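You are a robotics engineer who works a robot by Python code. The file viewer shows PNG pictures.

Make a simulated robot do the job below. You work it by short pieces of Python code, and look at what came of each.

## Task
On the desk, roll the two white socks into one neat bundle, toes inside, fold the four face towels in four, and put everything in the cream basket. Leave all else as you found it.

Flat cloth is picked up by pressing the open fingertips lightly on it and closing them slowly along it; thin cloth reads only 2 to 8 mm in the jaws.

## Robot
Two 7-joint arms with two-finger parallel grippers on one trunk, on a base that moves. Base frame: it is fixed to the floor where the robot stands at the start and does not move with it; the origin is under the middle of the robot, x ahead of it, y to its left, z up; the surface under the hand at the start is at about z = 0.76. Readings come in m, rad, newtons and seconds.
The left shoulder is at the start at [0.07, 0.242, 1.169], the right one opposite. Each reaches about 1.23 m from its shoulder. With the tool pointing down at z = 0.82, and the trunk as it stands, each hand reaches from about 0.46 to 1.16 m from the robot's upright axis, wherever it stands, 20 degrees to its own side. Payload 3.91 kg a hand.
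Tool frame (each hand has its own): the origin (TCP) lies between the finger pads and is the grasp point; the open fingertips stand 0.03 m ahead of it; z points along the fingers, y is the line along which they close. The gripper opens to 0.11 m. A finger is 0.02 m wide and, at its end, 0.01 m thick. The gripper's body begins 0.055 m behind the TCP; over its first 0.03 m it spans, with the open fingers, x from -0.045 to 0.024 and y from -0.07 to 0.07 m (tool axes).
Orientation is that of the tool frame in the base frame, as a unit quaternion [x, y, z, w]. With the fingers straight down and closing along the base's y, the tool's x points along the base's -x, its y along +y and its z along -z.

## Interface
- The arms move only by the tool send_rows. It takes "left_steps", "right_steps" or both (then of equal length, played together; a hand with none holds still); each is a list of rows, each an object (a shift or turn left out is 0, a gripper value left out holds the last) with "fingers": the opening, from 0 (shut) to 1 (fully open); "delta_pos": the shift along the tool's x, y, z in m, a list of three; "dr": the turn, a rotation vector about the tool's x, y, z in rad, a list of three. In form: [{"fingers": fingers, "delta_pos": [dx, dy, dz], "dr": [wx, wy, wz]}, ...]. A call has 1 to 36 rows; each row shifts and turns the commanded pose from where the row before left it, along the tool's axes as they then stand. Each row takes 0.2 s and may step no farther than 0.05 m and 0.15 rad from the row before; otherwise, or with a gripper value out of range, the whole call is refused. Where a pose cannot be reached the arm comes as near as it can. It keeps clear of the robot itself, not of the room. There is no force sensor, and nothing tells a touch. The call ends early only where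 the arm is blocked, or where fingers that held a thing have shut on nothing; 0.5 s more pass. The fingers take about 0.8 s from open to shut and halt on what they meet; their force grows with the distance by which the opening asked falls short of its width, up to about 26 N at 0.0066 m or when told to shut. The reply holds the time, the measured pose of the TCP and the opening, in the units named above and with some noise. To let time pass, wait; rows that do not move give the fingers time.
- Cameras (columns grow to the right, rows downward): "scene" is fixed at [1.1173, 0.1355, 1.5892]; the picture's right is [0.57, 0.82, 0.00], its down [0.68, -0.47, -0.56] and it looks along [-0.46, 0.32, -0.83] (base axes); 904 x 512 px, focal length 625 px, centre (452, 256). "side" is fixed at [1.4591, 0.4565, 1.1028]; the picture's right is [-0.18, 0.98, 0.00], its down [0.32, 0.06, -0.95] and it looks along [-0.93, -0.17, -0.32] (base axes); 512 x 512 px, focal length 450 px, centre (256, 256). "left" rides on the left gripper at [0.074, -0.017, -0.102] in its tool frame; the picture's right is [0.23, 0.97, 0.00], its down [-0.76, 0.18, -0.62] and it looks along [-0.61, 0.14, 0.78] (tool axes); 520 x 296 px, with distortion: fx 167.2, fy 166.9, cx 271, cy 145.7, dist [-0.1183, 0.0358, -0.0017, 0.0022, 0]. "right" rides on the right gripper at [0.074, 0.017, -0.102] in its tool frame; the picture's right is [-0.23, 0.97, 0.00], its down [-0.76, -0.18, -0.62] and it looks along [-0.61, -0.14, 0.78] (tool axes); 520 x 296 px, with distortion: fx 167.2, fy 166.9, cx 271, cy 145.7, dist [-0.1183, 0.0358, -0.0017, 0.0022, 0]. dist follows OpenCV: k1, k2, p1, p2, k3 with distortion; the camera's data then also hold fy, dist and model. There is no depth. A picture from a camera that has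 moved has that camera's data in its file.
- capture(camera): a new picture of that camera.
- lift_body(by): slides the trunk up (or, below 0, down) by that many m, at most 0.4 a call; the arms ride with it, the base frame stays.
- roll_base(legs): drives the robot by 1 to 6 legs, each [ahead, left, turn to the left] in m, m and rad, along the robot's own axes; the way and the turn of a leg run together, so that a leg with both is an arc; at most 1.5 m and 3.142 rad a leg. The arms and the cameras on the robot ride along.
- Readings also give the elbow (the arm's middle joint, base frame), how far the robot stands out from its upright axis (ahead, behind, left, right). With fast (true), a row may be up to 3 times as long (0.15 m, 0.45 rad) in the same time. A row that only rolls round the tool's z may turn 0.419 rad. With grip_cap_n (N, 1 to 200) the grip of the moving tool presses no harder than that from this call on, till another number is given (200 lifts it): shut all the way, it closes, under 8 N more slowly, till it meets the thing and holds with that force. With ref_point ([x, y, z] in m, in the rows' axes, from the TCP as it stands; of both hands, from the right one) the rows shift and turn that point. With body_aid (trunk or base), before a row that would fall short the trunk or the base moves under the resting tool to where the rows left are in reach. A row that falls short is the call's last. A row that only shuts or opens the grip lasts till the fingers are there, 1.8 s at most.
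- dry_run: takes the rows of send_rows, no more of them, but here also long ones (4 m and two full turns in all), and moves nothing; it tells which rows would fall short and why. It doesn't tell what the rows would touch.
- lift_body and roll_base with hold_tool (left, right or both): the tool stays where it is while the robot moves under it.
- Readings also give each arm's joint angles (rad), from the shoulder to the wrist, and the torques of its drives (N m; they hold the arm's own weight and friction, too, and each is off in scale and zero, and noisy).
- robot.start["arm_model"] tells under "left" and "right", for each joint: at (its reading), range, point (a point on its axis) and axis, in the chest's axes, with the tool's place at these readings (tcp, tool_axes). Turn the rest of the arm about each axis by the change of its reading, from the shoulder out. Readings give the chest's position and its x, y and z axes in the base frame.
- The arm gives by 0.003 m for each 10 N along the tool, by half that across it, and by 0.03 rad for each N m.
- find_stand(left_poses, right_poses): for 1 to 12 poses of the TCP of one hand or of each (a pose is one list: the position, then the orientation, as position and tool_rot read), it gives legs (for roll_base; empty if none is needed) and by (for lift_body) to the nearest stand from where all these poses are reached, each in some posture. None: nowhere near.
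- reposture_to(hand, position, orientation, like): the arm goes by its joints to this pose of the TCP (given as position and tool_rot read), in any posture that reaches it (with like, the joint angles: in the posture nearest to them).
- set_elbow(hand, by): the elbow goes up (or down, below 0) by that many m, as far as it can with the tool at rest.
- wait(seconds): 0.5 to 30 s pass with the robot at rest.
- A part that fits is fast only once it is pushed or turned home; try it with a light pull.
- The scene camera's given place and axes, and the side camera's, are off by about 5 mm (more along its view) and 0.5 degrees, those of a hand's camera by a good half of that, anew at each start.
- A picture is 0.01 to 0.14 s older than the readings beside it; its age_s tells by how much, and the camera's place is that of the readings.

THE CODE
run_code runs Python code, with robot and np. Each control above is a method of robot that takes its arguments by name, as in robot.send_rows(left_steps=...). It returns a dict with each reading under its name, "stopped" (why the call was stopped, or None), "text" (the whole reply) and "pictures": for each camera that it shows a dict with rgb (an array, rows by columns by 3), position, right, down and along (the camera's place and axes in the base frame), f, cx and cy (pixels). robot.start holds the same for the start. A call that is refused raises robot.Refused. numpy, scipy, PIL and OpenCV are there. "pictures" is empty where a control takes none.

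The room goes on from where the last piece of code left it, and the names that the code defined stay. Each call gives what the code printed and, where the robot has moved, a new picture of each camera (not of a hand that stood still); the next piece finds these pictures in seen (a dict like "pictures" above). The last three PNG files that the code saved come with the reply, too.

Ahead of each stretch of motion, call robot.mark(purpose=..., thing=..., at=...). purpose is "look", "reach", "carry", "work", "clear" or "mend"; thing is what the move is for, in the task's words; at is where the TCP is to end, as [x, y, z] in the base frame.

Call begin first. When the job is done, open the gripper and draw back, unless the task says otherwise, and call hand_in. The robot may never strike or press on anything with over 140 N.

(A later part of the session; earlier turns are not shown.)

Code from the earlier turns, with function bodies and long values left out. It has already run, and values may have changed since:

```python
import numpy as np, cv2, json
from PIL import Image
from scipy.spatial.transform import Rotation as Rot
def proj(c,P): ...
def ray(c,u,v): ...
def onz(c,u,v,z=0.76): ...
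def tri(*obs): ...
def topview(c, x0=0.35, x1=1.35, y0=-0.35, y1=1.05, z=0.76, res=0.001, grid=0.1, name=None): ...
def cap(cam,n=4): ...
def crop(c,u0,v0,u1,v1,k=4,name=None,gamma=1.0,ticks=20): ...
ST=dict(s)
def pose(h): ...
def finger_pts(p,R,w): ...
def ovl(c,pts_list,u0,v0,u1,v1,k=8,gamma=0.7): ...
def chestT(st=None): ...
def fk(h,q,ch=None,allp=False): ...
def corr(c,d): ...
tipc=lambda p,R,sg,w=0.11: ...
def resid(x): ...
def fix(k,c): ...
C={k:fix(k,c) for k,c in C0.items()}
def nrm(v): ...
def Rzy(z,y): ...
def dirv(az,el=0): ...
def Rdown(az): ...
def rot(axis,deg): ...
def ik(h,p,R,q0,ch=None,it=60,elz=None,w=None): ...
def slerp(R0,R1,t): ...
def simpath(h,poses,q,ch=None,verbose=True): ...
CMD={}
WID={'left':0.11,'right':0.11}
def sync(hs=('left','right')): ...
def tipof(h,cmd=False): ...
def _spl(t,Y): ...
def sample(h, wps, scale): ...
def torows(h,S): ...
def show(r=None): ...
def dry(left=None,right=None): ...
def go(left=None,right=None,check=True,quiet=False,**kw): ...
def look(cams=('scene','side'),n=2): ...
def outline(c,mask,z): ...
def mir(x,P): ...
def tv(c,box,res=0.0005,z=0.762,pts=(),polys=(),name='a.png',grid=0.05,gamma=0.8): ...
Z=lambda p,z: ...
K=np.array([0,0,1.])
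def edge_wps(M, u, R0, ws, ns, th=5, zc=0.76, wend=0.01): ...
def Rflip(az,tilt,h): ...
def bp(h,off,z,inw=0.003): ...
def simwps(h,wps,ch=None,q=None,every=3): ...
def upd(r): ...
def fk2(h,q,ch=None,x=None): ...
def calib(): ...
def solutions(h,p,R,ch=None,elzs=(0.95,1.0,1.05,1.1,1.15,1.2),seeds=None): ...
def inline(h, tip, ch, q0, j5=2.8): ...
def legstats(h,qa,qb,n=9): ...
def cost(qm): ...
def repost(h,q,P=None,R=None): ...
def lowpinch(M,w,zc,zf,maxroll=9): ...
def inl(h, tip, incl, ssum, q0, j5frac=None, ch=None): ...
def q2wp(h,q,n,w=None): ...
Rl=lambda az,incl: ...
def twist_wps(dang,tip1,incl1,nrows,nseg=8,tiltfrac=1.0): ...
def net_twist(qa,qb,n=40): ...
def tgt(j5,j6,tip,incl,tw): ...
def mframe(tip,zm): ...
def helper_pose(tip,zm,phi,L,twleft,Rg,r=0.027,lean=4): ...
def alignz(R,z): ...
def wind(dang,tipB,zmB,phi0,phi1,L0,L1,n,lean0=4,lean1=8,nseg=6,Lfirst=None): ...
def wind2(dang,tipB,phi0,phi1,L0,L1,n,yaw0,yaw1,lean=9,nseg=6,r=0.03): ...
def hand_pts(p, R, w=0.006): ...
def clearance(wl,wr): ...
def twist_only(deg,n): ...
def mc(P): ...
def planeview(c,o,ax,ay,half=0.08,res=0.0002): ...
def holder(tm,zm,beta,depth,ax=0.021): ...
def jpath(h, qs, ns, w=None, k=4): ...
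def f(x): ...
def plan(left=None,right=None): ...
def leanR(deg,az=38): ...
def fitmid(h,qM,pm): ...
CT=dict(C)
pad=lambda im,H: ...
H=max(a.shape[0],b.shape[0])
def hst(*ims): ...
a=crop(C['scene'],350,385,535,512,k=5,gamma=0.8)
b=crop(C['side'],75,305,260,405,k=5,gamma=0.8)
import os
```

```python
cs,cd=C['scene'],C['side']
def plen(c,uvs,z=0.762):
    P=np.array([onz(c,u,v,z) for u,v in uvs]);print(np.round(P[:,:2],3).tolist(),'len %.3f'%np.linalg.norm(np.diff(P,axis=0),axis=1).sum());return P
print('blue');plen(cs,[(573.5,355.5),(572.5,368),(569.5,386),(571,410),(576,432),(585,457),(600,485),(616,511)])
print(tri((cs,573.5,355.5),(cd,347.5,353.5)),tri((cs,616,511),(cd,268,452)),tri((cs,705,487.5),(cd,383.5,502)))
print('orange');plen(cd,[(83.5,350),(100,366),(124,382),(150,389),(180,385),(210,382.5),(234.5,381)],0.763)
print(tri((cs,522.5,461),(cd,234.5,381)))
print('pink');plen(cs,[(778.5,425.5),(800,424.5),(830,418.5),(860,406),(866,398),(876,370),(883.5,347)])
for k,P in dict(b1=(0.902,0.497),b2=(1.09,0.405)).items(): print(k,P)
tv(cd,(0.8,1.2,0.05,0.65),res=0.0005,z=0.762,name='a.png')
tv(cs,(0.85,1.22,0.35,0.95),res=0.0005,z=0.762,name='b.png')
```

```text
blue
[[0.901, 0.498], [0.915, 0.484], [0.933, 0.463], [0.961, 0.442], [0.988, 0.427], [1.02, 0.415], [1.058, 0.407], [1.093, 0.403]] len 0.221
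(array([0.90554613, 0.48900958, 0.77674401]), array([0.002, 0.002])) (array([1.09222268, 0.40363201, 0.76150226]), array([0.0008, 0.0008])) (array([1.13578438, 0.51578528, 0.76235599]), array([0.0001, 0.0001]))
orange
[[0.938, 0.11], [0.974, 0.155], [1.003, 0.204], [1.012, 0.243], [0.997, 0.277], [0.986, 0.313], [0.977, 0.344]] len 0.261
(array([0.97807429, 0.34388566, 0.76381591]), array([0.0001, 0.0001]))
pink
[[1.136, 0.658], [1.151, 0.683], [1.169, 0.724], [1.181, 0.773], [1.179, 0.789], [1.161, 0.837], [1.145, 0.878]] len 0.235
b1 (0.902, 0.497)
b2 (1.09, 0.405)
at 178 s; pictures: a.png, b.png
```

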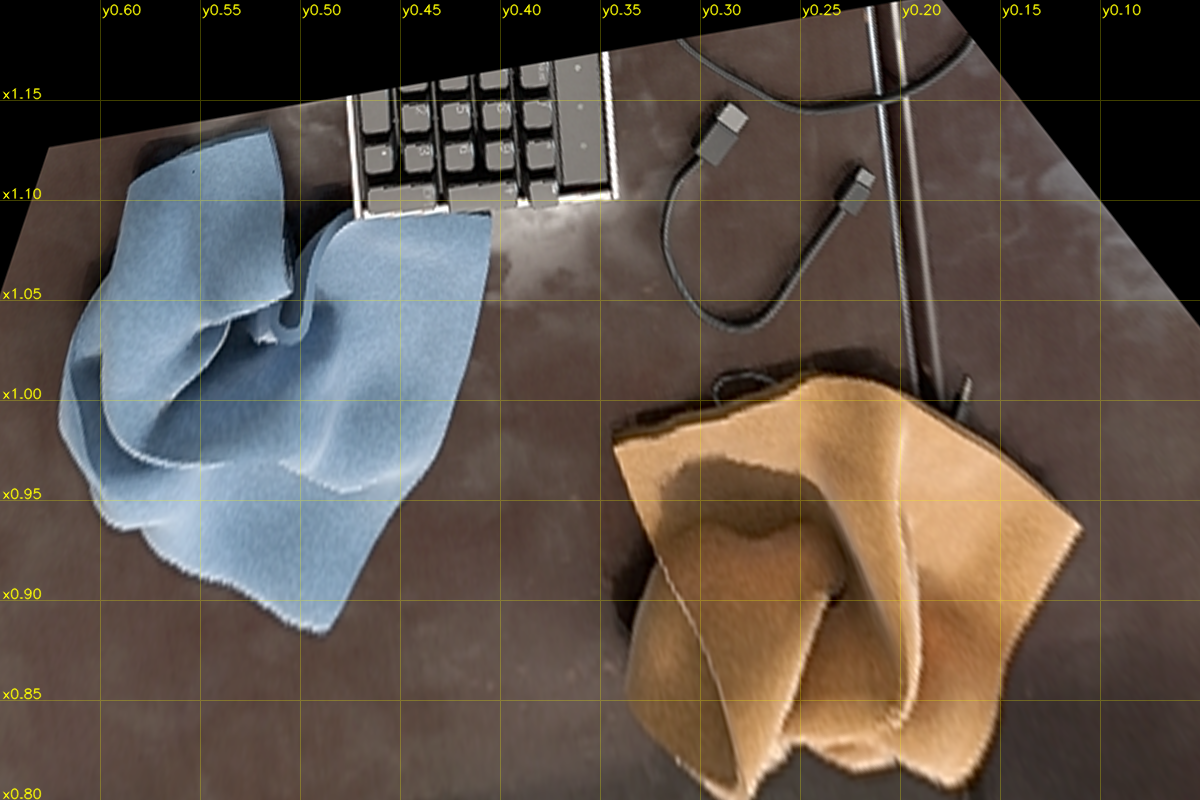

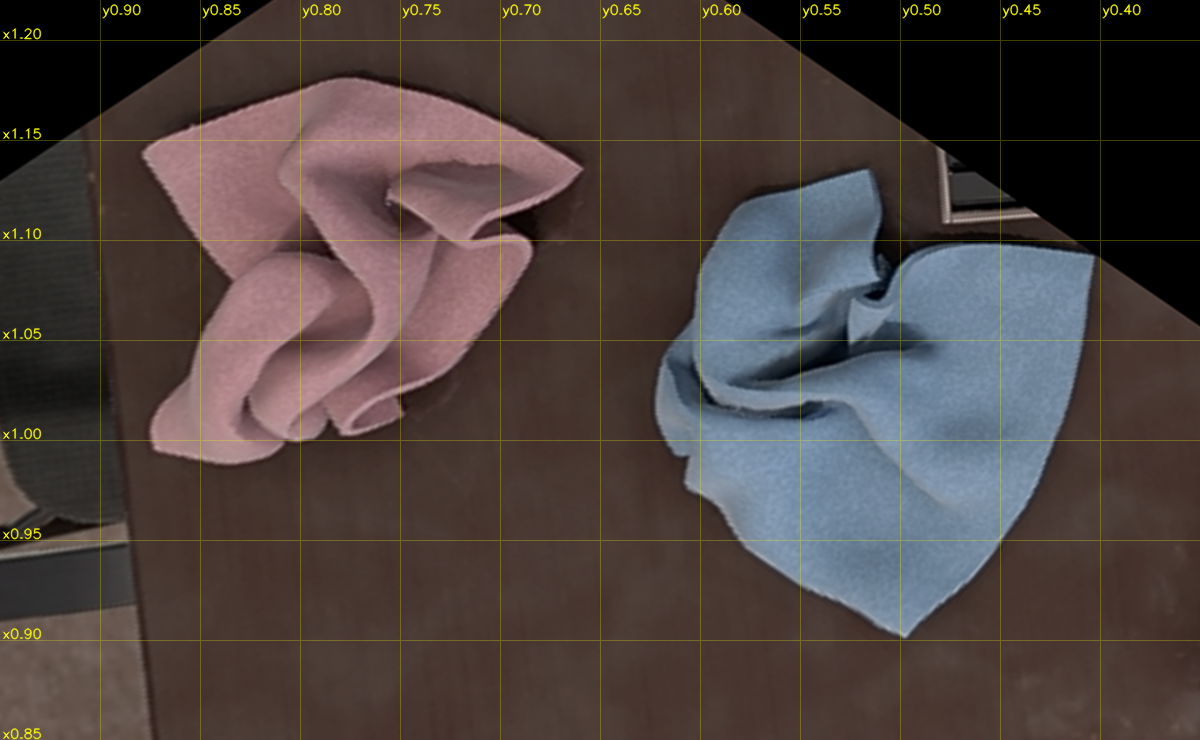

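```python
cp,cR=chestT();print(cp,ST['robot x, y, heading'],ST['trunk travel left (down, up)'])
for h in('left','right'):
    p,R=pose(h);print(h,np.round(R,2), 'y az',np.degrees(np.arctan2(R[1,1],R[0,1])))
def chs(dx=0,dy=0,dz=0): 
    cp,cR=chestT();return (cp+np.array([dx,dy,dz]),cR)
ch=chs(0.12)
def scan(h,P,q0,azs,ch):
    q=np.array(q0)
    for az in azs:
        R=Rdown(az);q,e,el=ik(h,np.array(P)-0.03*R[:,2],R,q,ch,it=200);print(h,az,np.round(q,2),'%.3f'%e,np.round(el,2))
qR=np.array(ST['right_joint angles']);qL=np.array(ST['left_joint angles'])
scan('right',(1.08,0.43,0.76),qR,[180,220,265,300,265,180,140,100,60,20,-20],ch)
scan('left',(0.93,0.5,0.76),qL,[80,140,180,230,300,360,390,410],ch)
```

```text
[0.0104 0.5524 1.3595] [-0.0045, 0.5492, 0.009] [-0.805, 0.135]
left [[-0.99  0.17  0.  ]
 [ 0.17  0.99 -0.  ]
 [-0.   -0.   -1.  ]] y az 80.24412525887912
right [[ 0.62 -0.6   0.51]
 [-0.79 -0.47  0.4 ]
 [ 0.   -0.65 -0.76]] y az -141.64753446019316
right 180 [ 1.36  0.28 -2.02  0.93  1.72 -1.04 -0.91] 0.000 [0.72 0.19 1.23]
right 220 [ 1.35  0.29 -2.    0.93  1.7  -1.05 -1.61] 0.000 [0.71 0.19 1.23]
right 265 [ 1.34  0.29 -1.98  0.92  1.68 -1.06 -2.39] 0.000 [0.71 0.19 1.22]
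right 300 [ 1.3   0.3  -1.88  0.92  1.59 -1.1  -3.  ] 0.000 [0.71 0.18 1.21]
right 265 [ 1.3   0.3  -1.88  0.92  1.59 -1.1  -2.39] 0.000 [0.71 0.18 1.21]
right 180 [ 1.31  0.3  -1.89  0.93  1.6  -1.1  -0.91] 0.000 [0.71 0.18 1.21]
right 140 [ 1.31  0.3  -1.89  0.93  1.6  -1.09 -0.21] 0.000 [0.71 0.19 1.21]
right 100 [ 1.31  0.3  -1.9   0.93  1.61 -1.09  0.49] 0.000 [0.71 0.19 1.21]
right 60 [ 1.31  0.3  -1.9   0.92  1.61 -1.09  1.19] 0.000 [0.71 0.19 1.21]
right 20 [ 1.32  0.3  -1.91  0.92  1.62 -1.09  1.89] 0.000 [0.71 0.19 1.21]
right -20 [ 1.32  0.3  -1.92  0.92  1.63 -1.08  2.58] 0.000 [0.71 0.19 1.21]
left 80 [ 0.96  0.25 -1.34  1.29 -2.16  1.46 -2.32] 0.000 [0.64 0.9  1.06]
left 140 [ 0.86  0.22 -1.18  1.29 -2.29  1.55 -1.34] 0.000 [0.61 0.88 1.02]
left 180 [ 0.79  0.19 -1.05  1.29 -2.4   1.61 -0.7 ] 0.000 [0.59 0.87 0.99]
left 230 [ 0.7   0.12 -0.88  1.29 -2.56  1.68  0.08] 0.000 [0.56 0.84 0.96]
left 300 [ 0.57 -0.01 -0.62  1.29 -2.83  1.76  1.12] 0.000 [0.51 0.77 0.92]
left 360 [ 0.56 -0.03 -0.59  1.29 -2.86  1.77  2.15] 0.000 [0.51 0.76 0.92]
left 390 [ 0.56 -0.03 -0.59  1.29 -2.86  1.77  2.67] 0.000 [0.51 0.76 0.91]
left 410 [ 0.56 -0.03 -0.58  1.29 -2.86  1.77  3.  ] 0.005 [0.51 0.76 0.91]
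at 178 s; pictures: none, as the robot has not moved
```

```python
def tiltR(az,u_az,deg):
    # tool with +y at az, z leaning by deg toward azimuth u_az
    return rot(np.cross(dirv(u_az),K),deg)@Rdown(az)
print(np.round(tiltR(180,0,20)[:,2],2))
qR=np.array([1.31,0.3,-1.89,0.93,1.6,-1.1,-0.91]);qL=np.array([1.1,0.3,-1.6,1.29,-1.9,1.35,-0.9])
for dx,dy in[(0.12,0.05),(0.14,0.07)]:
    ch=chs(dx,dy);print(dx,dy)
    for h,P,R,q0 in[('right',(1.12,0.68,0.757),Rdown(160),qR),('left',(1.125,0.855,0.757),Rdown(205),qL),('right',(1.083,0.42,0.757),Rdown(265),qR),('left',(0.925,0.495,0.757),Rdown(228),qL),
                    ('left',(0.95,0.59,0.77),tiltR(180,180,20),qL),('right',(0.95,0.40,0.77),tiltR(180,180,20),qR),('left',(0.80,0.59,0.77),Rdown(180),qL)]:
        q,e,el=ik(h,np.array(P)-0.03*R[:,2],R,q0,ch,it=200);print(h,P,np.round(q,2),'%.3f'%e,np.round(el,2))
# base outline on the floor
cs=C['scene']
for uv in[(261,225),(270,255),(290,280),(435,175),(420,150)]: print(np.round(onz(cs,*uv,0.05),3),np.round(onz(cs,*uv,0.15),3))
```

```text
[ 0.34  0.   -0.94]
0.12 0.05
right (1.12, 0.68, 0.757) [ 1.19 -0.27 -1.8   0.07  1.67 -1.19 -0.85] 0.003 [0.67 0.54 1.16]
left (1.125, 0.855, 0.757) [ 1.15  0.34 -1.44  0.7  -1.83  1.25 -0.76] 0.000 [0.67 0.99 1.14]
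right (1.083, 0.42, 0.757) [ 1.3   0.37 -1.88  0.93  1.6  -1.09 -2.45] 0.000 [0.7  0.2  1.21]
left (0.925, 0.495, 0.757) [ 1.04  0.18 -1.48  1.23 -2.07  1.39  0.34] 0.000 [0.66 0.91 1.09]
left (0.95, 0.59, 0.77) [ 1.12  0.2  -1.52  1.01 -1.68  1.54 -0.77] 0.000 [0.68 0.92 1.12]
right (0.95, 0.4, 0.77) [ 1.31  0.5  -1.89  1.17  1.76 -1.34 -0.93] 0.000 [0.68 0.14 1.22]
left (0.8, 0.59, 0.77) [ 1.06  0.45 -1.61  1.68 -2.08  1.37 -0.28] 0.000 [0.63 1.05 1.11]
0.14 0.07
right (1.12, 0.68, 0.757) [ 1.26 -0.04 -1.86  0.55  1.63 -1.15 -0.59] 0.000 [0.73 0.44 1.18]
left (1.125, 0.855, 0.757) [ 1.14  0.37 -1.45  0.82 -1.85  1.26 -0.68] 0.000 [0.69 1.03 1.14]
right (1.083, 0.42, 0.757) [ 1.31  0.43 -1.89  1.02  1.58 -1.07 -2.42] 0.000 [0.71 0.19 1.22]
left (0.925, 0.495, 0.757) [ 1.03  0.16 -1.49  1.26 -2.09  1.4   0.38] 0.000 [0.68 0.92 1.08]
left (0.95, 0.59, 0.77) [ 1.11  0.2  -1.52  1.06 -1.69  1.54 -0.72] 0.000 [0.7  0.94 1.12]
right (0.95, 0.4, 0.77) [ 1.32  0.55 -1.91  1.24  1.75 -1.32 -0.91] 0.000 [0.68 0.13 1.23]
left (0.8, 0.59, 0.77) [ 1.05  0.42 -1.62  1.7  -2.09  1.39 -0.24] 0.000 [0.65 1.06 1.1 ]
[-0.158  0.305  0.05 ] [-0.076  0.294  0.15 ]
[-0.041  0.279  0.05 ] [0.034 0.27  0.15 ]
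[0.071 0.289 0.05 ] [0.139 0.279 0.15 ]
[-0.026  0.856  0.05 ] [0.049 0.81  0.15 ]
[-0.146  0.876  0.05 ] [-0.064  0.828  0.15 ]
at 178 s; pictures: none, as the robot has not moved
```

```python
robot.mark(purpose='reach',thing='blue face towel',at=[0.93,0.5,0.79])
r=upd(robot.roll_base(legs=[[0.135,0.078,0.0]]));print(r['stopped'],r['text'][:400]);sync();show()
ZT=0.756
def corner(Cn,az_side,az_edge,b=0.04,d=0.014):
    # Cn corner xy; az_side: along the side edge (into the towel), az_edge: along the picked edge
    M=np.array(Cn[:2])+b*dirv(az_side)[:2]+d*dirv(az_edge)[:2];return M
def pinch_pose(M,uaz,yaz,w,zc=0.7587,zf=0.7564,thmax=6):
    u_=dirv(uaz);we=max(w,0.008);th=min(np.degrees(np.arcsin(min(1,(zc-zf)/(we+0.01)))),thmax)
    R=rot(np.cross(K,u_),th)@Rdown(yaz);c=np.r_[M,0]+u_*we/2;c[2]=zc-we/2*np.sin(np.radians(th));return c,R
MR=corner((1.0922,0.4036),85,174);ML=corner((0.9055,0.489),52,-42);print(MR,ML)
cR_,RR_=pinch_pose(MR,265,265,0.055);cL_,RL_=pinch_pose(ML,229,229,0.055)
print(cR_,cL_, 'free finger z',(cR_+RR_[:,1]*0.0275)[2],(cR_-RR_[:,1]*0.0275)[2])
wr=[(5,(0.93,0.55,0.885),slerp(CMD['right'][1],RR_,0.45),None),(7,cR_+[0,0,0.06],RR_,0.055)]
wl=[(6,(0.87,0.82,0.95),Rdown(150),None),(8,cL_+[0,0,0.06],RL_,0.055)]
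print(clearance(wl,wr+[(2,None,None,None)]))
simwps('left',wl);simwps('right',wr);dry(wl,wr)
```

```text
None time: 179.7
left_position: [0.832, 1.059, 1.0322]
left_tool_rot: [0.085, 0.996, 0.0, 0.002]
left_grip_width: 0.0587
left_joint angles: [1.004, 1.15, -1.126, 1.916, -1.815, 1.562, -2.604]
left_joint torques: [30.43, 15.75, 16.5, 1.69, 0.0, -0.09, 0.45]
left_elbow: [0.418, 1.353, 1.239]
right_position: [0.8173, 0.6897, 0.8826]
right_tool_rot: [0.845, -0.409, 0.153, -0.309]
right_grip_width: 0.0603
r
left tip [0.8321 1.059  1.0022] err mm [0. 0. 0.] rad 0.000 w 0.0587 q [ 1.    1.15 -1.13  1.92 -1.82  1.56 -2.6 ] elb [0.42 1.35 1.24] tq [30.4 15.8 16.5  1.7  0.  -0.1  0.4]
right tip [0.8326 0.7016 0.8597] err mm [0. 0. 0.] rad 0.000 w 0.0603 q [ 1.35  0.51 -1.98  1.96  0.41 -0.86 -0.24] elb [0.68 0.16 1.24] tq [42.8  4.2 10.6  4.  -0.4  0.5 -0.1]
[1.08176292 0.44491119] [0.94053049 0.5111526 ]
[1.07936614 0.41751583 0.75772692] [0.92248886 0.49039809 0.75772692] free finger z 0.7567538461538462 0.7587
[0.294 0.281 0.266 0.25  0.231 0.202 0.18  0.157 0.132 0.11  0.089 0.068
 0.048 0.031]
left 2 [0.85 0.95 1.01] [ 0.99  0.98 -1.13  1.92 -1.89  1.62 -1.92] err 0.000 elb [0.49 1.31 1.19]
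left 5 [0.87 0.82 0.98] [ 0.96  0.73 -1.13  1.85 -2.    1.69 -1.12] err 0.000 elb [0.56 1.21 1.13]
left 8 [0.89 0.68 0.93] [ 0.91  0.47 -1.13  1.7  -2.16  1.72 -0.46] err 0.000 elb [0.61 1.09 1.06]
left 11 [0.91 0.55 0.87] [ 0.87  0.21 -1.12  1.46 -2.33  1.71  0.07] err 0.000 elb [0.63 0.96 1.02]
left 13 [0.92 0.49 0.85] [ 0.85  0.09 -1.11  1.32 -2.4   1.69  0.28] err 0.000 elb [0.63 0.89 1.01]
right 2 [0.87 0.6  0.9 ] [ 1.6   0.55 -2.2   1.88  0.82 -0.6  -0.66] err 0.000 elb [0.7  0.14 1.35]
right 5 [0.95 0.52 0.91] [ 1.82  0.44 -2.5   1.7   1.61 -0.4  -1.49] err 0.000 elb [0.71 0.18 1.45]
right 8 [1.02 0.46 0.88] [ 1.68  0.46 -2.37  1.4   1.92 -0.7  -2.15] err 0.000 elb [0.72 0.18 1.39]
right 11 [1.08 0.42 0.85] [ 1.58  0.39 -2.32  1.12  1.99 -0.88 -2.47] err 0.000 elb [0.73 0.21 1.33]
dry 20 rows: every row is in reach
at 180 s; pictures: scene, right, left, side
```

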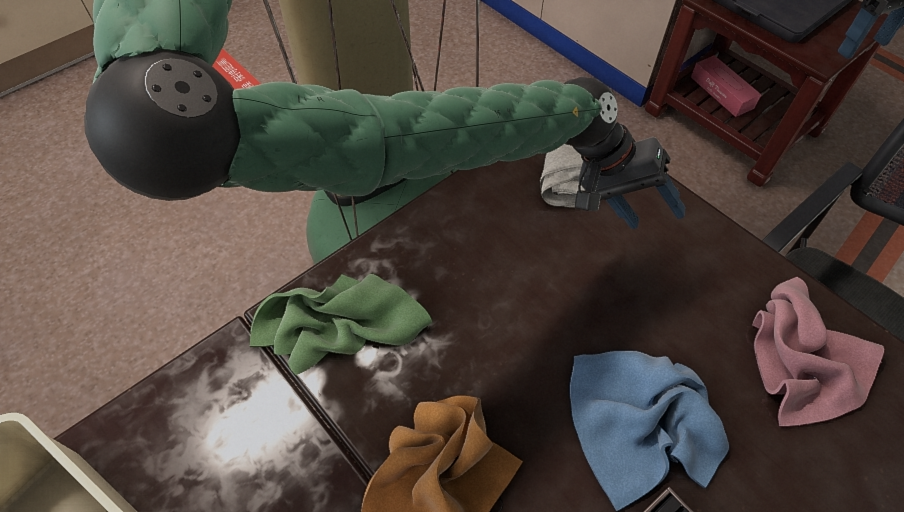

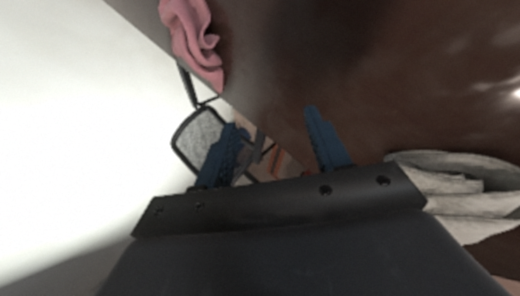

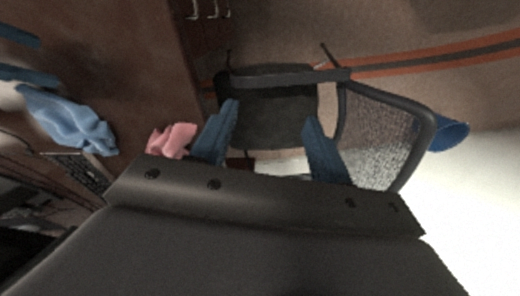

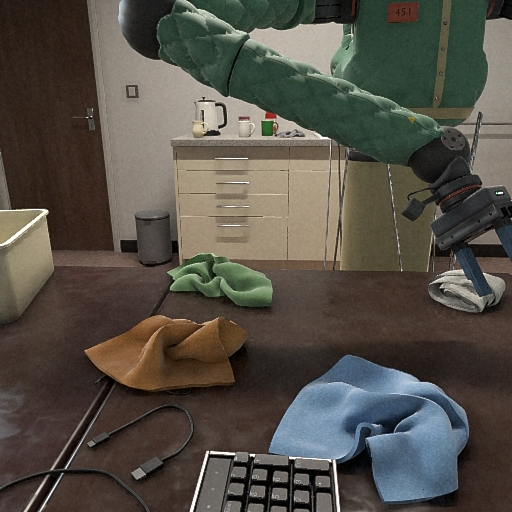

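```python
wr=[(5,(0.88,0.61,0.865),Rdown(232),None),(7,cR_+[0,0,0.055],RR_,0.055)]
wl=[(6,(0.87,0.82,0.95),Rdown(150),None),(8,cL_+[0,0,0.055],RL_,0.055)]
print(clearance(wl,wr+[(2,None,None,None)]))
q,e=simwps('right',wr)
robot.mark(purpose='reach',thing='blue face towel',at=[float(a) for a in cL_+[0,0,0.03]])
if q[2]>-2.45: 
    go(wl,wr)
    look(('left','right','scene','side'),4)
    def marks(c,pts,k=2,col=(255,0,0)):
        im=cv2.resize(c['rgb'],None,fx=k,fy=k,interpolation=cv2.INTER_CUBIC)
        for P in pts:
            uv=proj(c,P)
            if np.all(np.isfinite(uv)): cv2.circle(im,(int((uv[0]+.5)*k),int((uv[1]+.5)*k)),3,col,-1)
        return im
    pts=[(1.0922,0.4036,0.7615),(0.9055,0.489,0.7767),np.r_[MR,0.761],np.r_[ML,0.765]]
    Image.fromarray(np.vstack([marks(C['left'],pts),marks(C['right'],pts)])).save('a.png')
```

```text
[0.282 0.249 0.212 0.171 0.119 0.096 0.089 0.087 0.088 0.088 0.083 0.067
 0.048 0.031]
right 2 [0.85 0.65 0.89] [ 1.62  0.41 -2.19  1.83  1.16 -0.78 -0.75] err 0.000 elb [0.73 0.21 1.36]
right 5 [0.9  0.58 0.89] [ 1.66  0.38 -2.24  1.65  1.61 -0.92 -1.35] err 0.000 elb [0.73 0.22 1.38]
right 8 [1.   0.49 0.87] [ 1.59  0.45 -2.21  1.41  1.72 -0.93 -1.96] err 0.000 elb [0.72 0.18 1.34]
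right 11 [1.08 0.42 0.84] [ 1.49  0.45 -2.13  1.12  1.82 -0.97 -2.44] err 0.000 elb [0.72 0.19 1.3 ]
dry 20 rows: every row is in reach
left tip [0.9247 0.4907 0.8117] err mm [ 2.2  0.4 -1. ] rad 0.004 w 0.0556 q [ 0.85  0.1  -1.11  1.33 -2.4   1.68  0.29] elb [0.62 0.9  1.01] tq [44.8 -7.2 13.7 10.   0.   0.1  0.4]
right tip [1.0806 0.4179 0.81  ] err mm [ 1.3  0.3 -2.7] rad 0.006 w 0.0543 q [ 1.48  0.46 -2.09  1.12  1.78 -1.   -2.41] elb [0.7  0.18 1.29] tq [55.6  5.8  7.8 -6.1  0.4  0.2 -0.1]
at 185 s; pictures: scene, right, left, side, a.png
```

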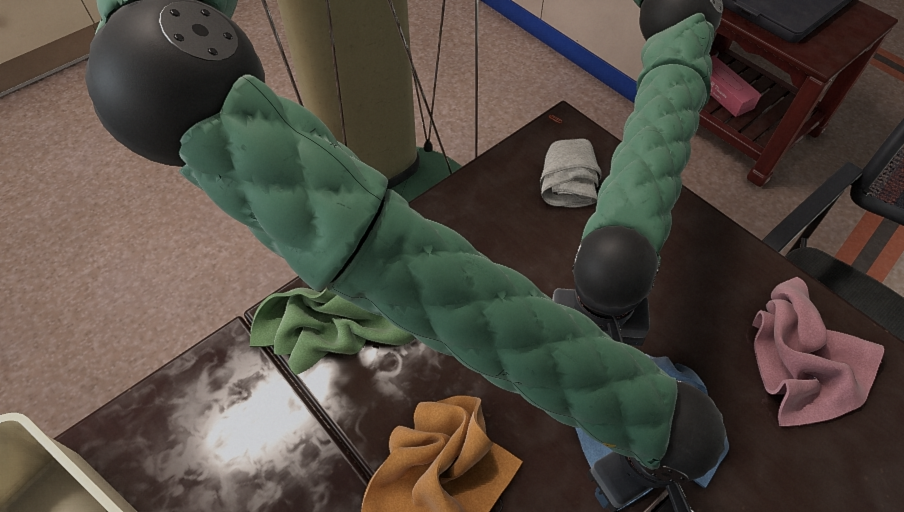

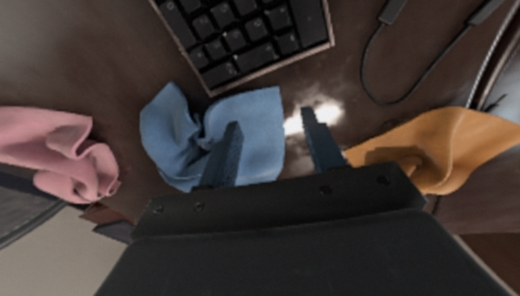

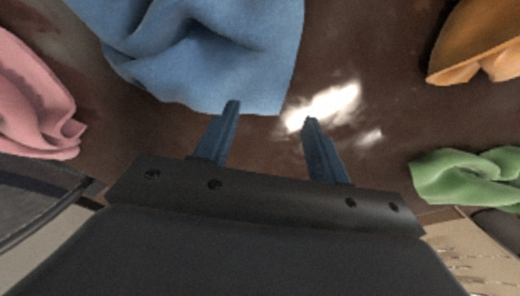

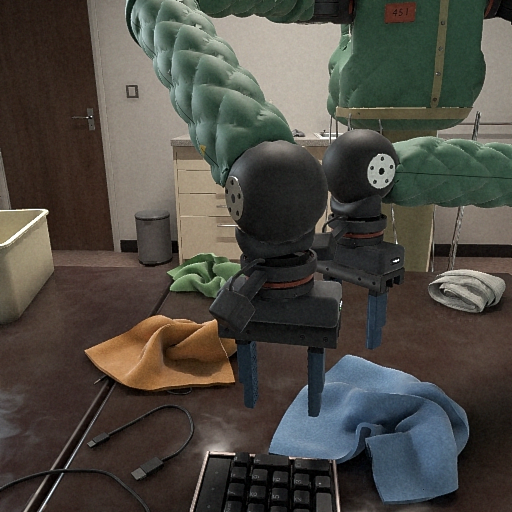

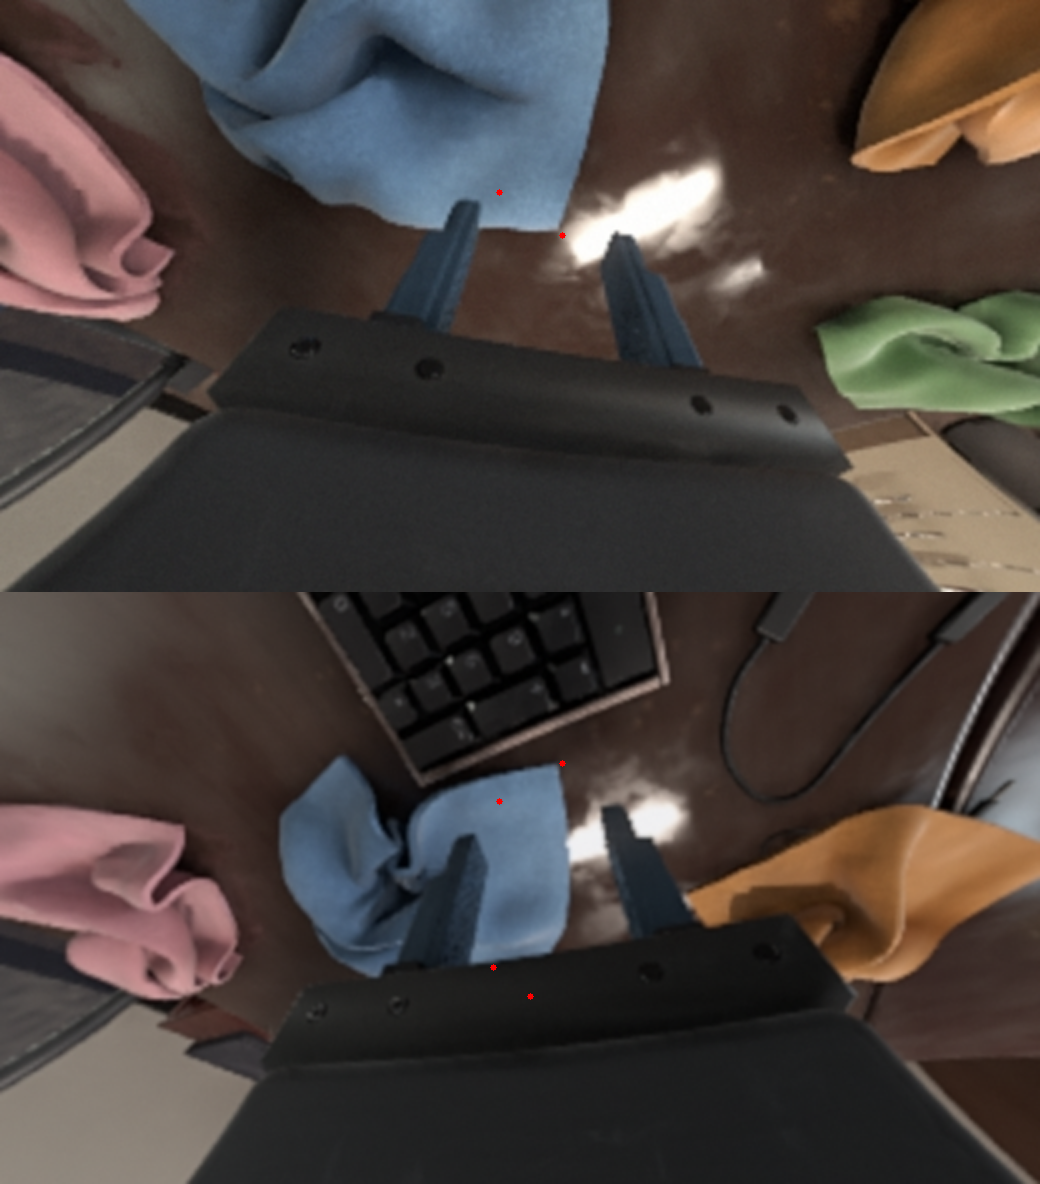

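```python
r=robot.capture(camera='side');print([k for k in r])
def syncavg(hs=('left','right'),n=6):
    rs=[robot.capture(camera='side') for _ in range(n)]
    for h in hs:
        if h+'_position' not in rs[0]: CMD[h]=pose(h);continue
        P=np.array([r[h+'_position'] for r in rs]);Rm=Rot.from_quat([r[h+'_tool_rot'] for r in rs]).mean().as_matrix()
        print(h,'sd mm',np.round(P.std(0)*1000,2),'vs cmd',np.round((P.mean(0)-CMD[h][0])*1000,1),'rad %.4f'%Rot.from_matrix(Rm@CMD[h][1].T).magnitude())
        CMD[h]=(P.mean(0),Rm)
    upd(rs[-1])
syncavg();show()
print(tri((C['right'],279.3,86.8),(CT['side'] if 'side' in CT else cd,268,452)))
print(tri((C['left'],280.5,115),(cd,347.5,353.5),(cs,573.5,355.5)))
```

```text
['stopped', 'text', 'taken', 'pictures']
left tip [0.9247 0.4907 0.8117] err mm [0. 0. 0.] rad 0.000 w 0.0556 q [ 0.85  0.1  -1.11  1.33 -2.4   1.68  0.29] elb [0.62 0.9  1.01] tq [44.8 -7.2 13.7 10.   0.   0.1  0.4]
right tip [1.0806 0.4179 0.81  ] err mm [0. 0. 0.] rad 0.000 w 0.0543 q [ 1.48  0.46 -2.09  1.12  1.78 -1.   -2.41] elb [0.7  0.18 1.29] tq [55.6  5.8  7.8 -6.1  0.4  0.2 -0.1]
(array([1.09151989, 0.40485319, 0.76166556]), array([0.0006, 0.0006]))
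(array([0.90689603, 0.48861917, 0.77699894]), array([0.0017, 0.0015, 0.0028]))
at 185 s; pictures: none, as the robot has not moved
```

```python
CAMP={'left':np.array([0.074,-0.017,-0.102]),'right':np.array([0.074,0.017,-0.102])}
for h in('left','right'):
    p,R=pose(h)
    for i in range(3):
        c=robot.capture(camera=h)['pictures'][h];print(h,np.round((np.array(c['position'])-(p+R@CAMP[h]))*1000,1))
    c=seen[h];print('seen',np.round((np.array(c['position'])-(p+R@CAMP[h]))*1000,1))
```

```text
left [ 0.  -0.2  0.3]
left [ 0.  -0.2  0.3]
left [ 0.  -0.2  0.3]
seen [ 0.  -0.2  0.3]
right [ 0.3 -1.6  0.3]
right [ 0.3 -1.6  0.3]
right [ 0.3 -1.6  0.3]
seen [ 0.3 -1.6  0.3]
at 185 s; pictures: none, as the robot has not moved
```

```python
MR=corner((1.0915,0.4048),85,174);ML=corner((0.9065,0.4887),52,-42)
def down_wps(M,uaz,yaz,w=0.055,**k):
    c,R=pinch_pose(M,uaz,yaz,w,**k);return [(2,c+[0,0,0.012],R,w),(3,c,R,w)]
def close_wps(M,uaz,yaz,ws=(0.042,0.028,0.016),ns=(3,3,3),**k):
    return [(n,*pinch_pose(M,uaz,yaz,w,**k),w) for n,w in zip(ns,ws)]
robot.mark(purpose='reach',thing='blue face towel',at=[float(a) for a in cL_+[0,0,0.03]])
go(down_wps(ML,229,229),down_wps(MR,265,265))
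look(('left','right','side'),3)
def hands(name='a.png',box=(180,40,360,180),k=5,extra=None):
    ims=[crop(C[h],*box,k=k,gamma=0.8,ticks=0) for h in('left','right')]
    Image.fromarray(np.hstack(ims)).save(name)
hands();crop(C['side'],220,330,480,512,k=4,gamma=0.8,name='b.png')
```

```text
dry 5 rows: every row is in reach
left tip [0.9231 0.4901 0.7633] err mm [-0.6 -0.2  5.6] rad 0.008 w 0.0559 q [ 0.81  0.08 -1.13  1.26 -2.44  1.61  0.26] elb [0.61 0.88 1.  ] tq [37.  -7.2  9.3  6.8  0.4 -0.4  0.3]
right tip [1.0788 0.419  0.7615] err mm [0.  0.1 3.8] rad 0.006 w 0.054 q [ 1.4   0.42 -2.09  1.04  1.77 -0.96 -2.46] elb [0.7  0.2  1.26] tq [49.   3.   6.2 -5.1  0.5  0.2  0. ]
at 186 s; pictures: scene, right, left, side, a.png, b.png
```

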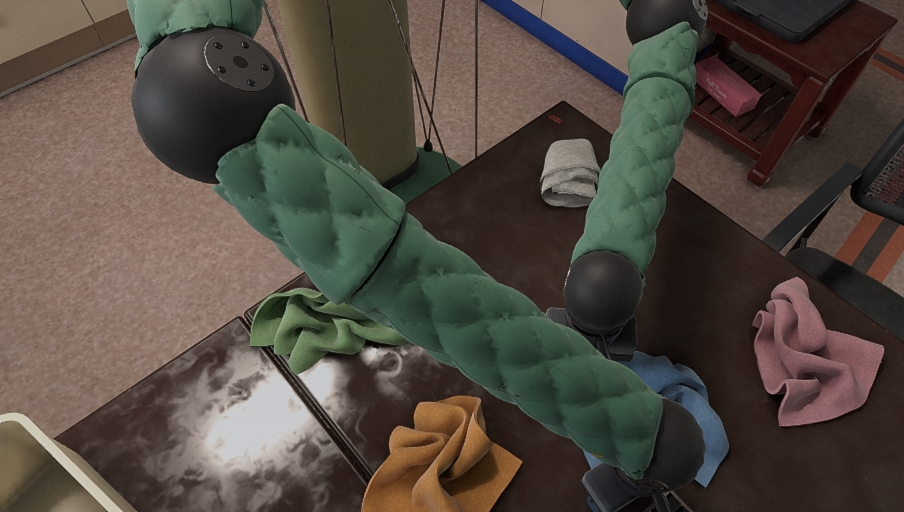

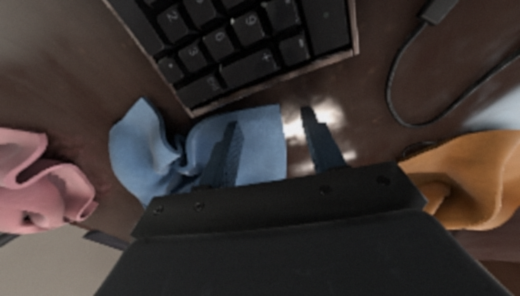

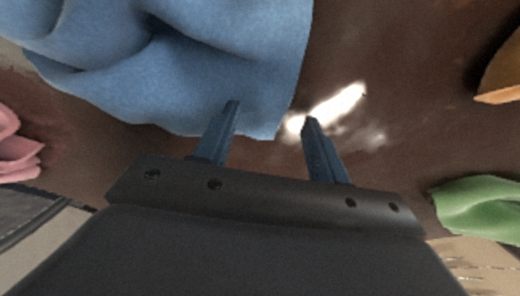

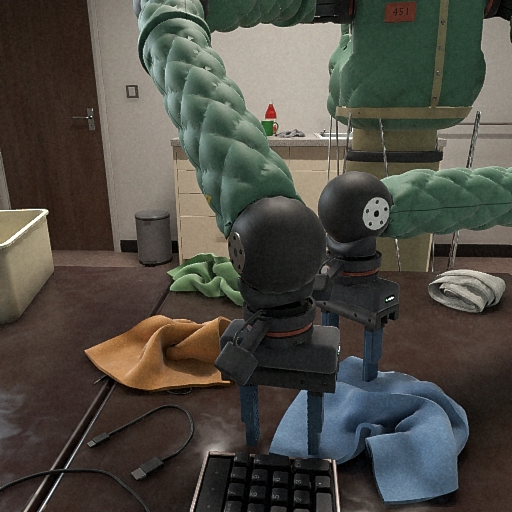

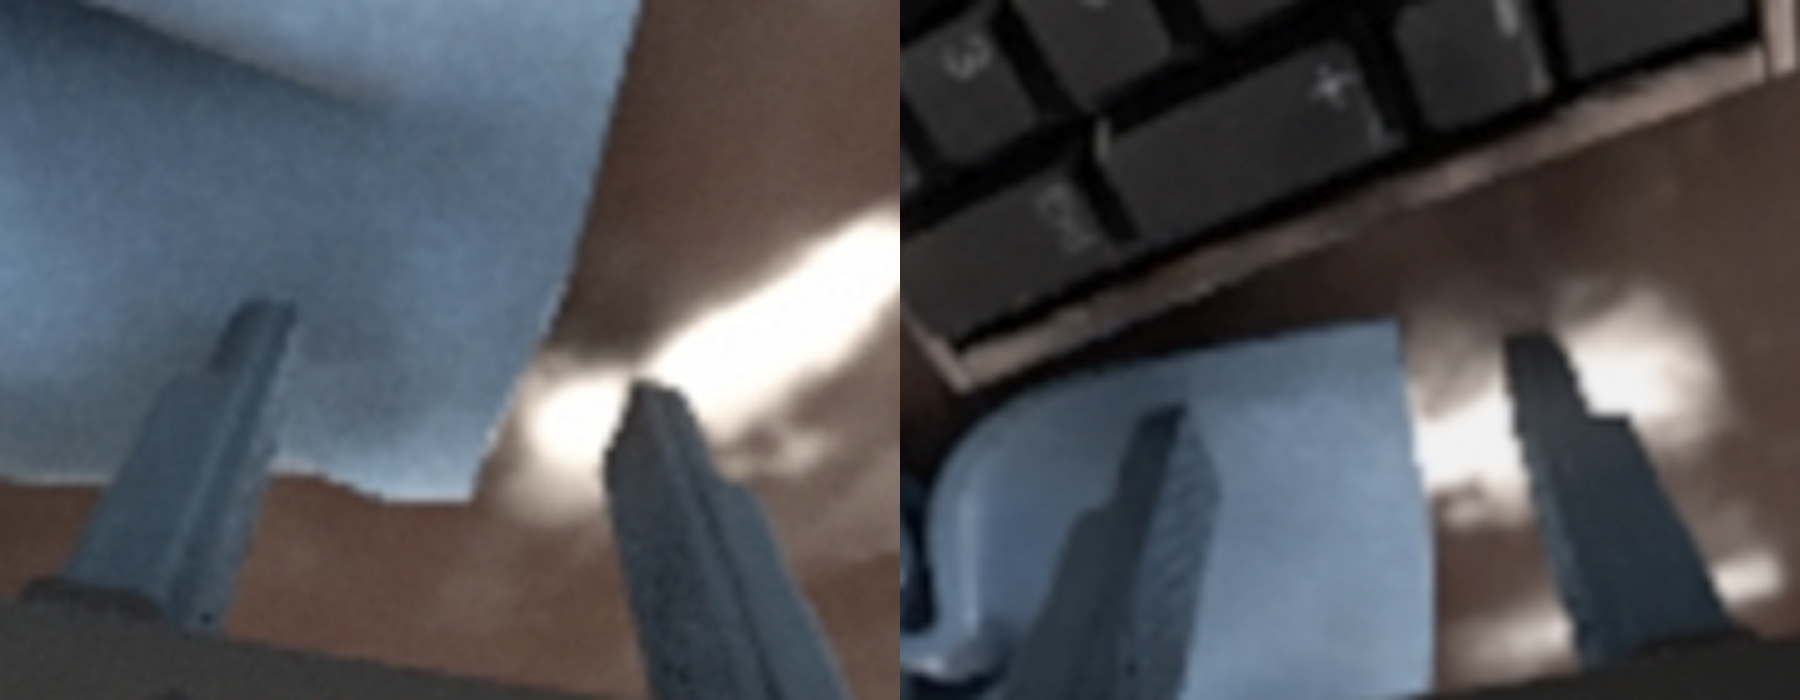

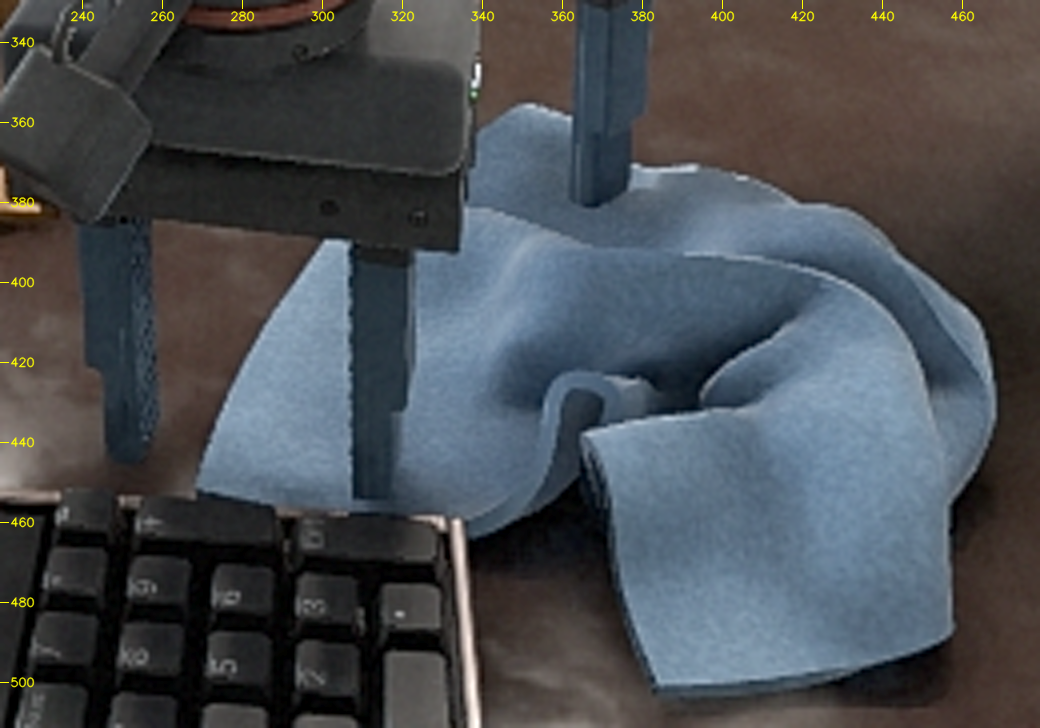

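```python
kR=dict(zc=0.761,zf=0.7555,thmax=9);kL=dict(zc=0.7625,zf=0.7560,thmax=9)
wl=close_wps(ML,229,229,ws=(0.052,0.040,0.028,0.017),ns=(2,3,3,3),**kL)
wr=close_wps(MR,265,265,ws=(0.052,0.040,0.028,0.017),ns=(2,3,3,3),**kR)
print(clearance(wl,wr))
try: go(wl,wr)
except RuntimeError as e: print(e)
look(('left','right','side'),3)
hands();crop(C['side'],220,330,480,512,k=4,gamma=0.8,name='b.png')
```

```text
[0.031 0.033 0.033 0.032 0.031 0.031 0.031 0.03  0.029 0.028 0.027]
dry 11 rows: every row is in reach
left tip [0.9356 0.5043 0.764 ] err mm [-0.3 -0.3  2.8] rad 0.007 w 0.0158 q [ 0.86  0.09 -1.21  1.26 -2.49  1.62  0.3 ] elb [0.62 0.89 1.01] tq [40.8 -5.8 10.9  7.8 -0.3 -0.   0.4]
right tip [1.0804 0.4356 0.7623] err mm [ 0.2 -1.9  2.7] rad 0.007 w 0.0167 q [ 1.38  0.44 -2.03  1.04  1.84 -0.92 -2.52] elb [0.7  0.19 1.25] tq [48.9  0.1  8.9 -3.   1.   1.1 -0.2]
at 189 s; pictures: scene, right, left, side, a.png, b.png
```

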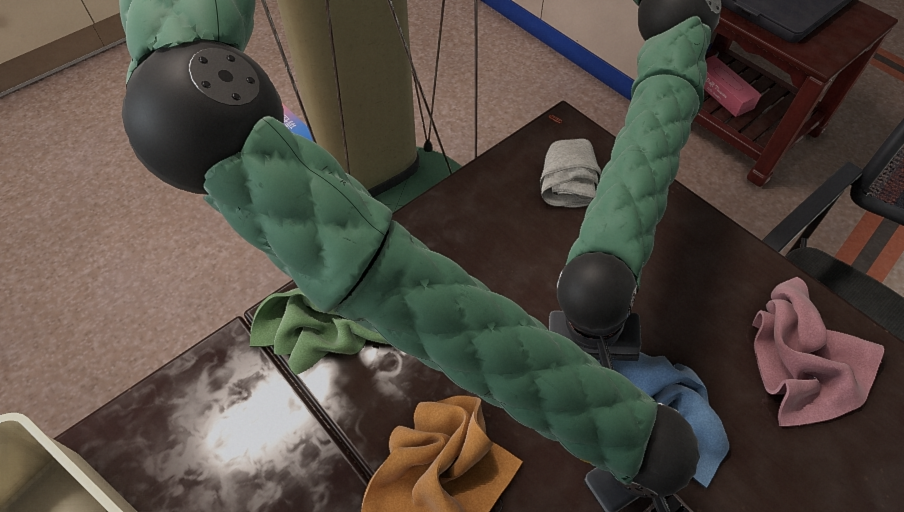

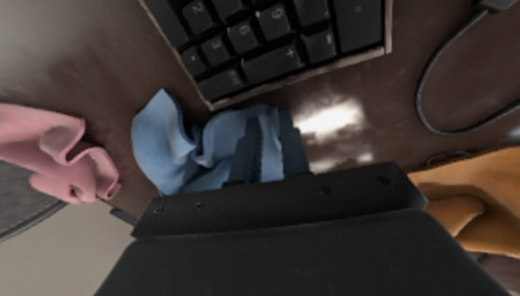

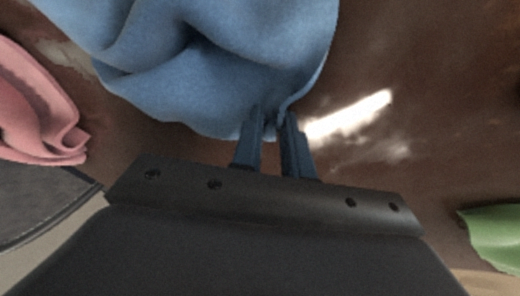

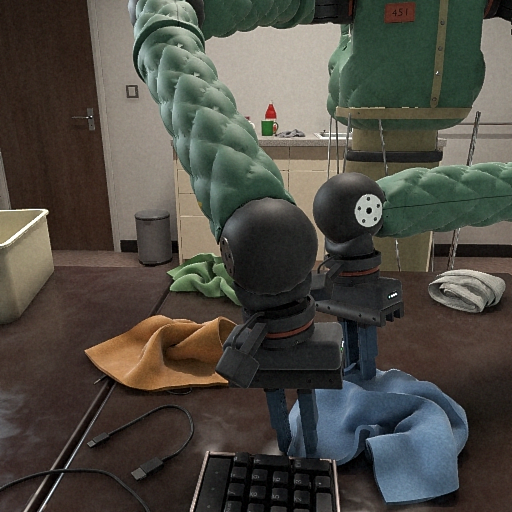

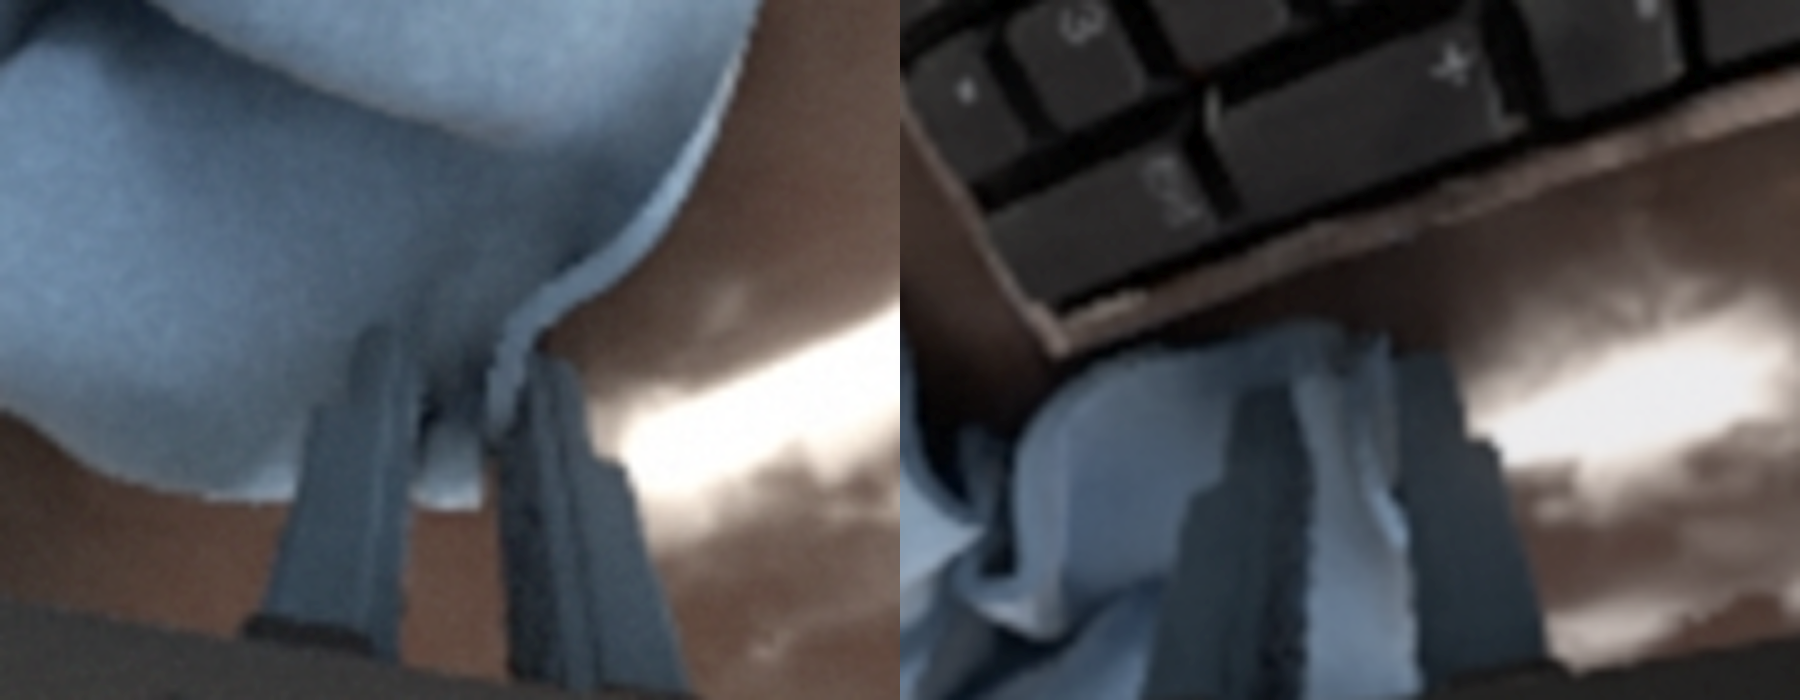

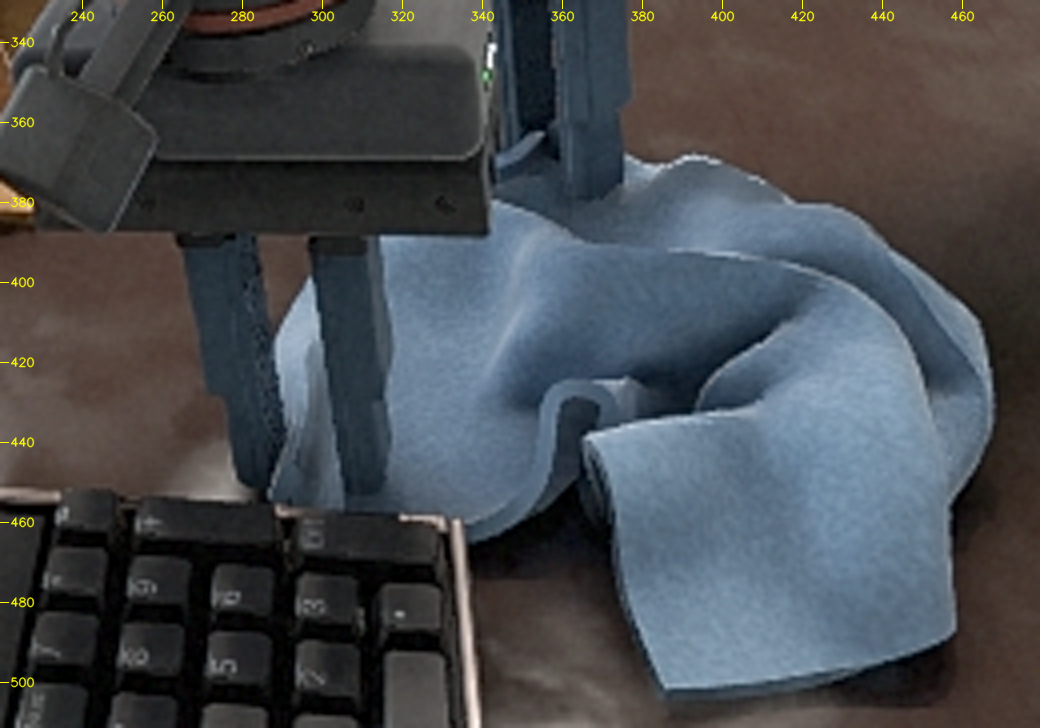

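```python
def shut(hs,dz=0.001,shift=None):
    w={}
    for h in hs:
        p=tipof(h,True);w[h]=[(1,p+[0,0,dz]+(0 if shift is None else shift[h]),None,0.0),(2,None,None,0.0)]
    try: go(w.get('left'),w.get('right'),check=False)
    except RuntimeError as e:
        print(e);r=upd(robot.send_rows(**{h+'_steps':[{'fingers':0}] for h in hs}));show()
        for h in hs: WID[h]=0.0
shut(('left','right'),shift={'left':-0.003*dirv(229),'right':-0.003*dirv(265)})
look(('left','right','side'),3)
hands()
```

```text
left tip [0.9383 0.5075 0.7646] err mm [0.5 0.6 2.4] rad 0.006 w 0.0081 q [ 0.86  0.1  -1.2   1.26 -2.48  1.62  0.3 ] elb [0.62 0.89 1.02] tq [41.4 -7.  10.7  8.6  0.   0.1  0.5]
right tip [1.0803 0.4421 0.7633] err mm [-0.4  1.2  2.6] rad 0.012 w 0.0043 q [ 1.38  0.44 -2.02  1.05  1.83 -0.91 -2.52] elb [0.7  0.19 1.25] tq [49.8  8.   5.3 -4.9 -0.1 -0.  -0.1]
at 190 s; pictures: scene, right, left, side, a.png
```

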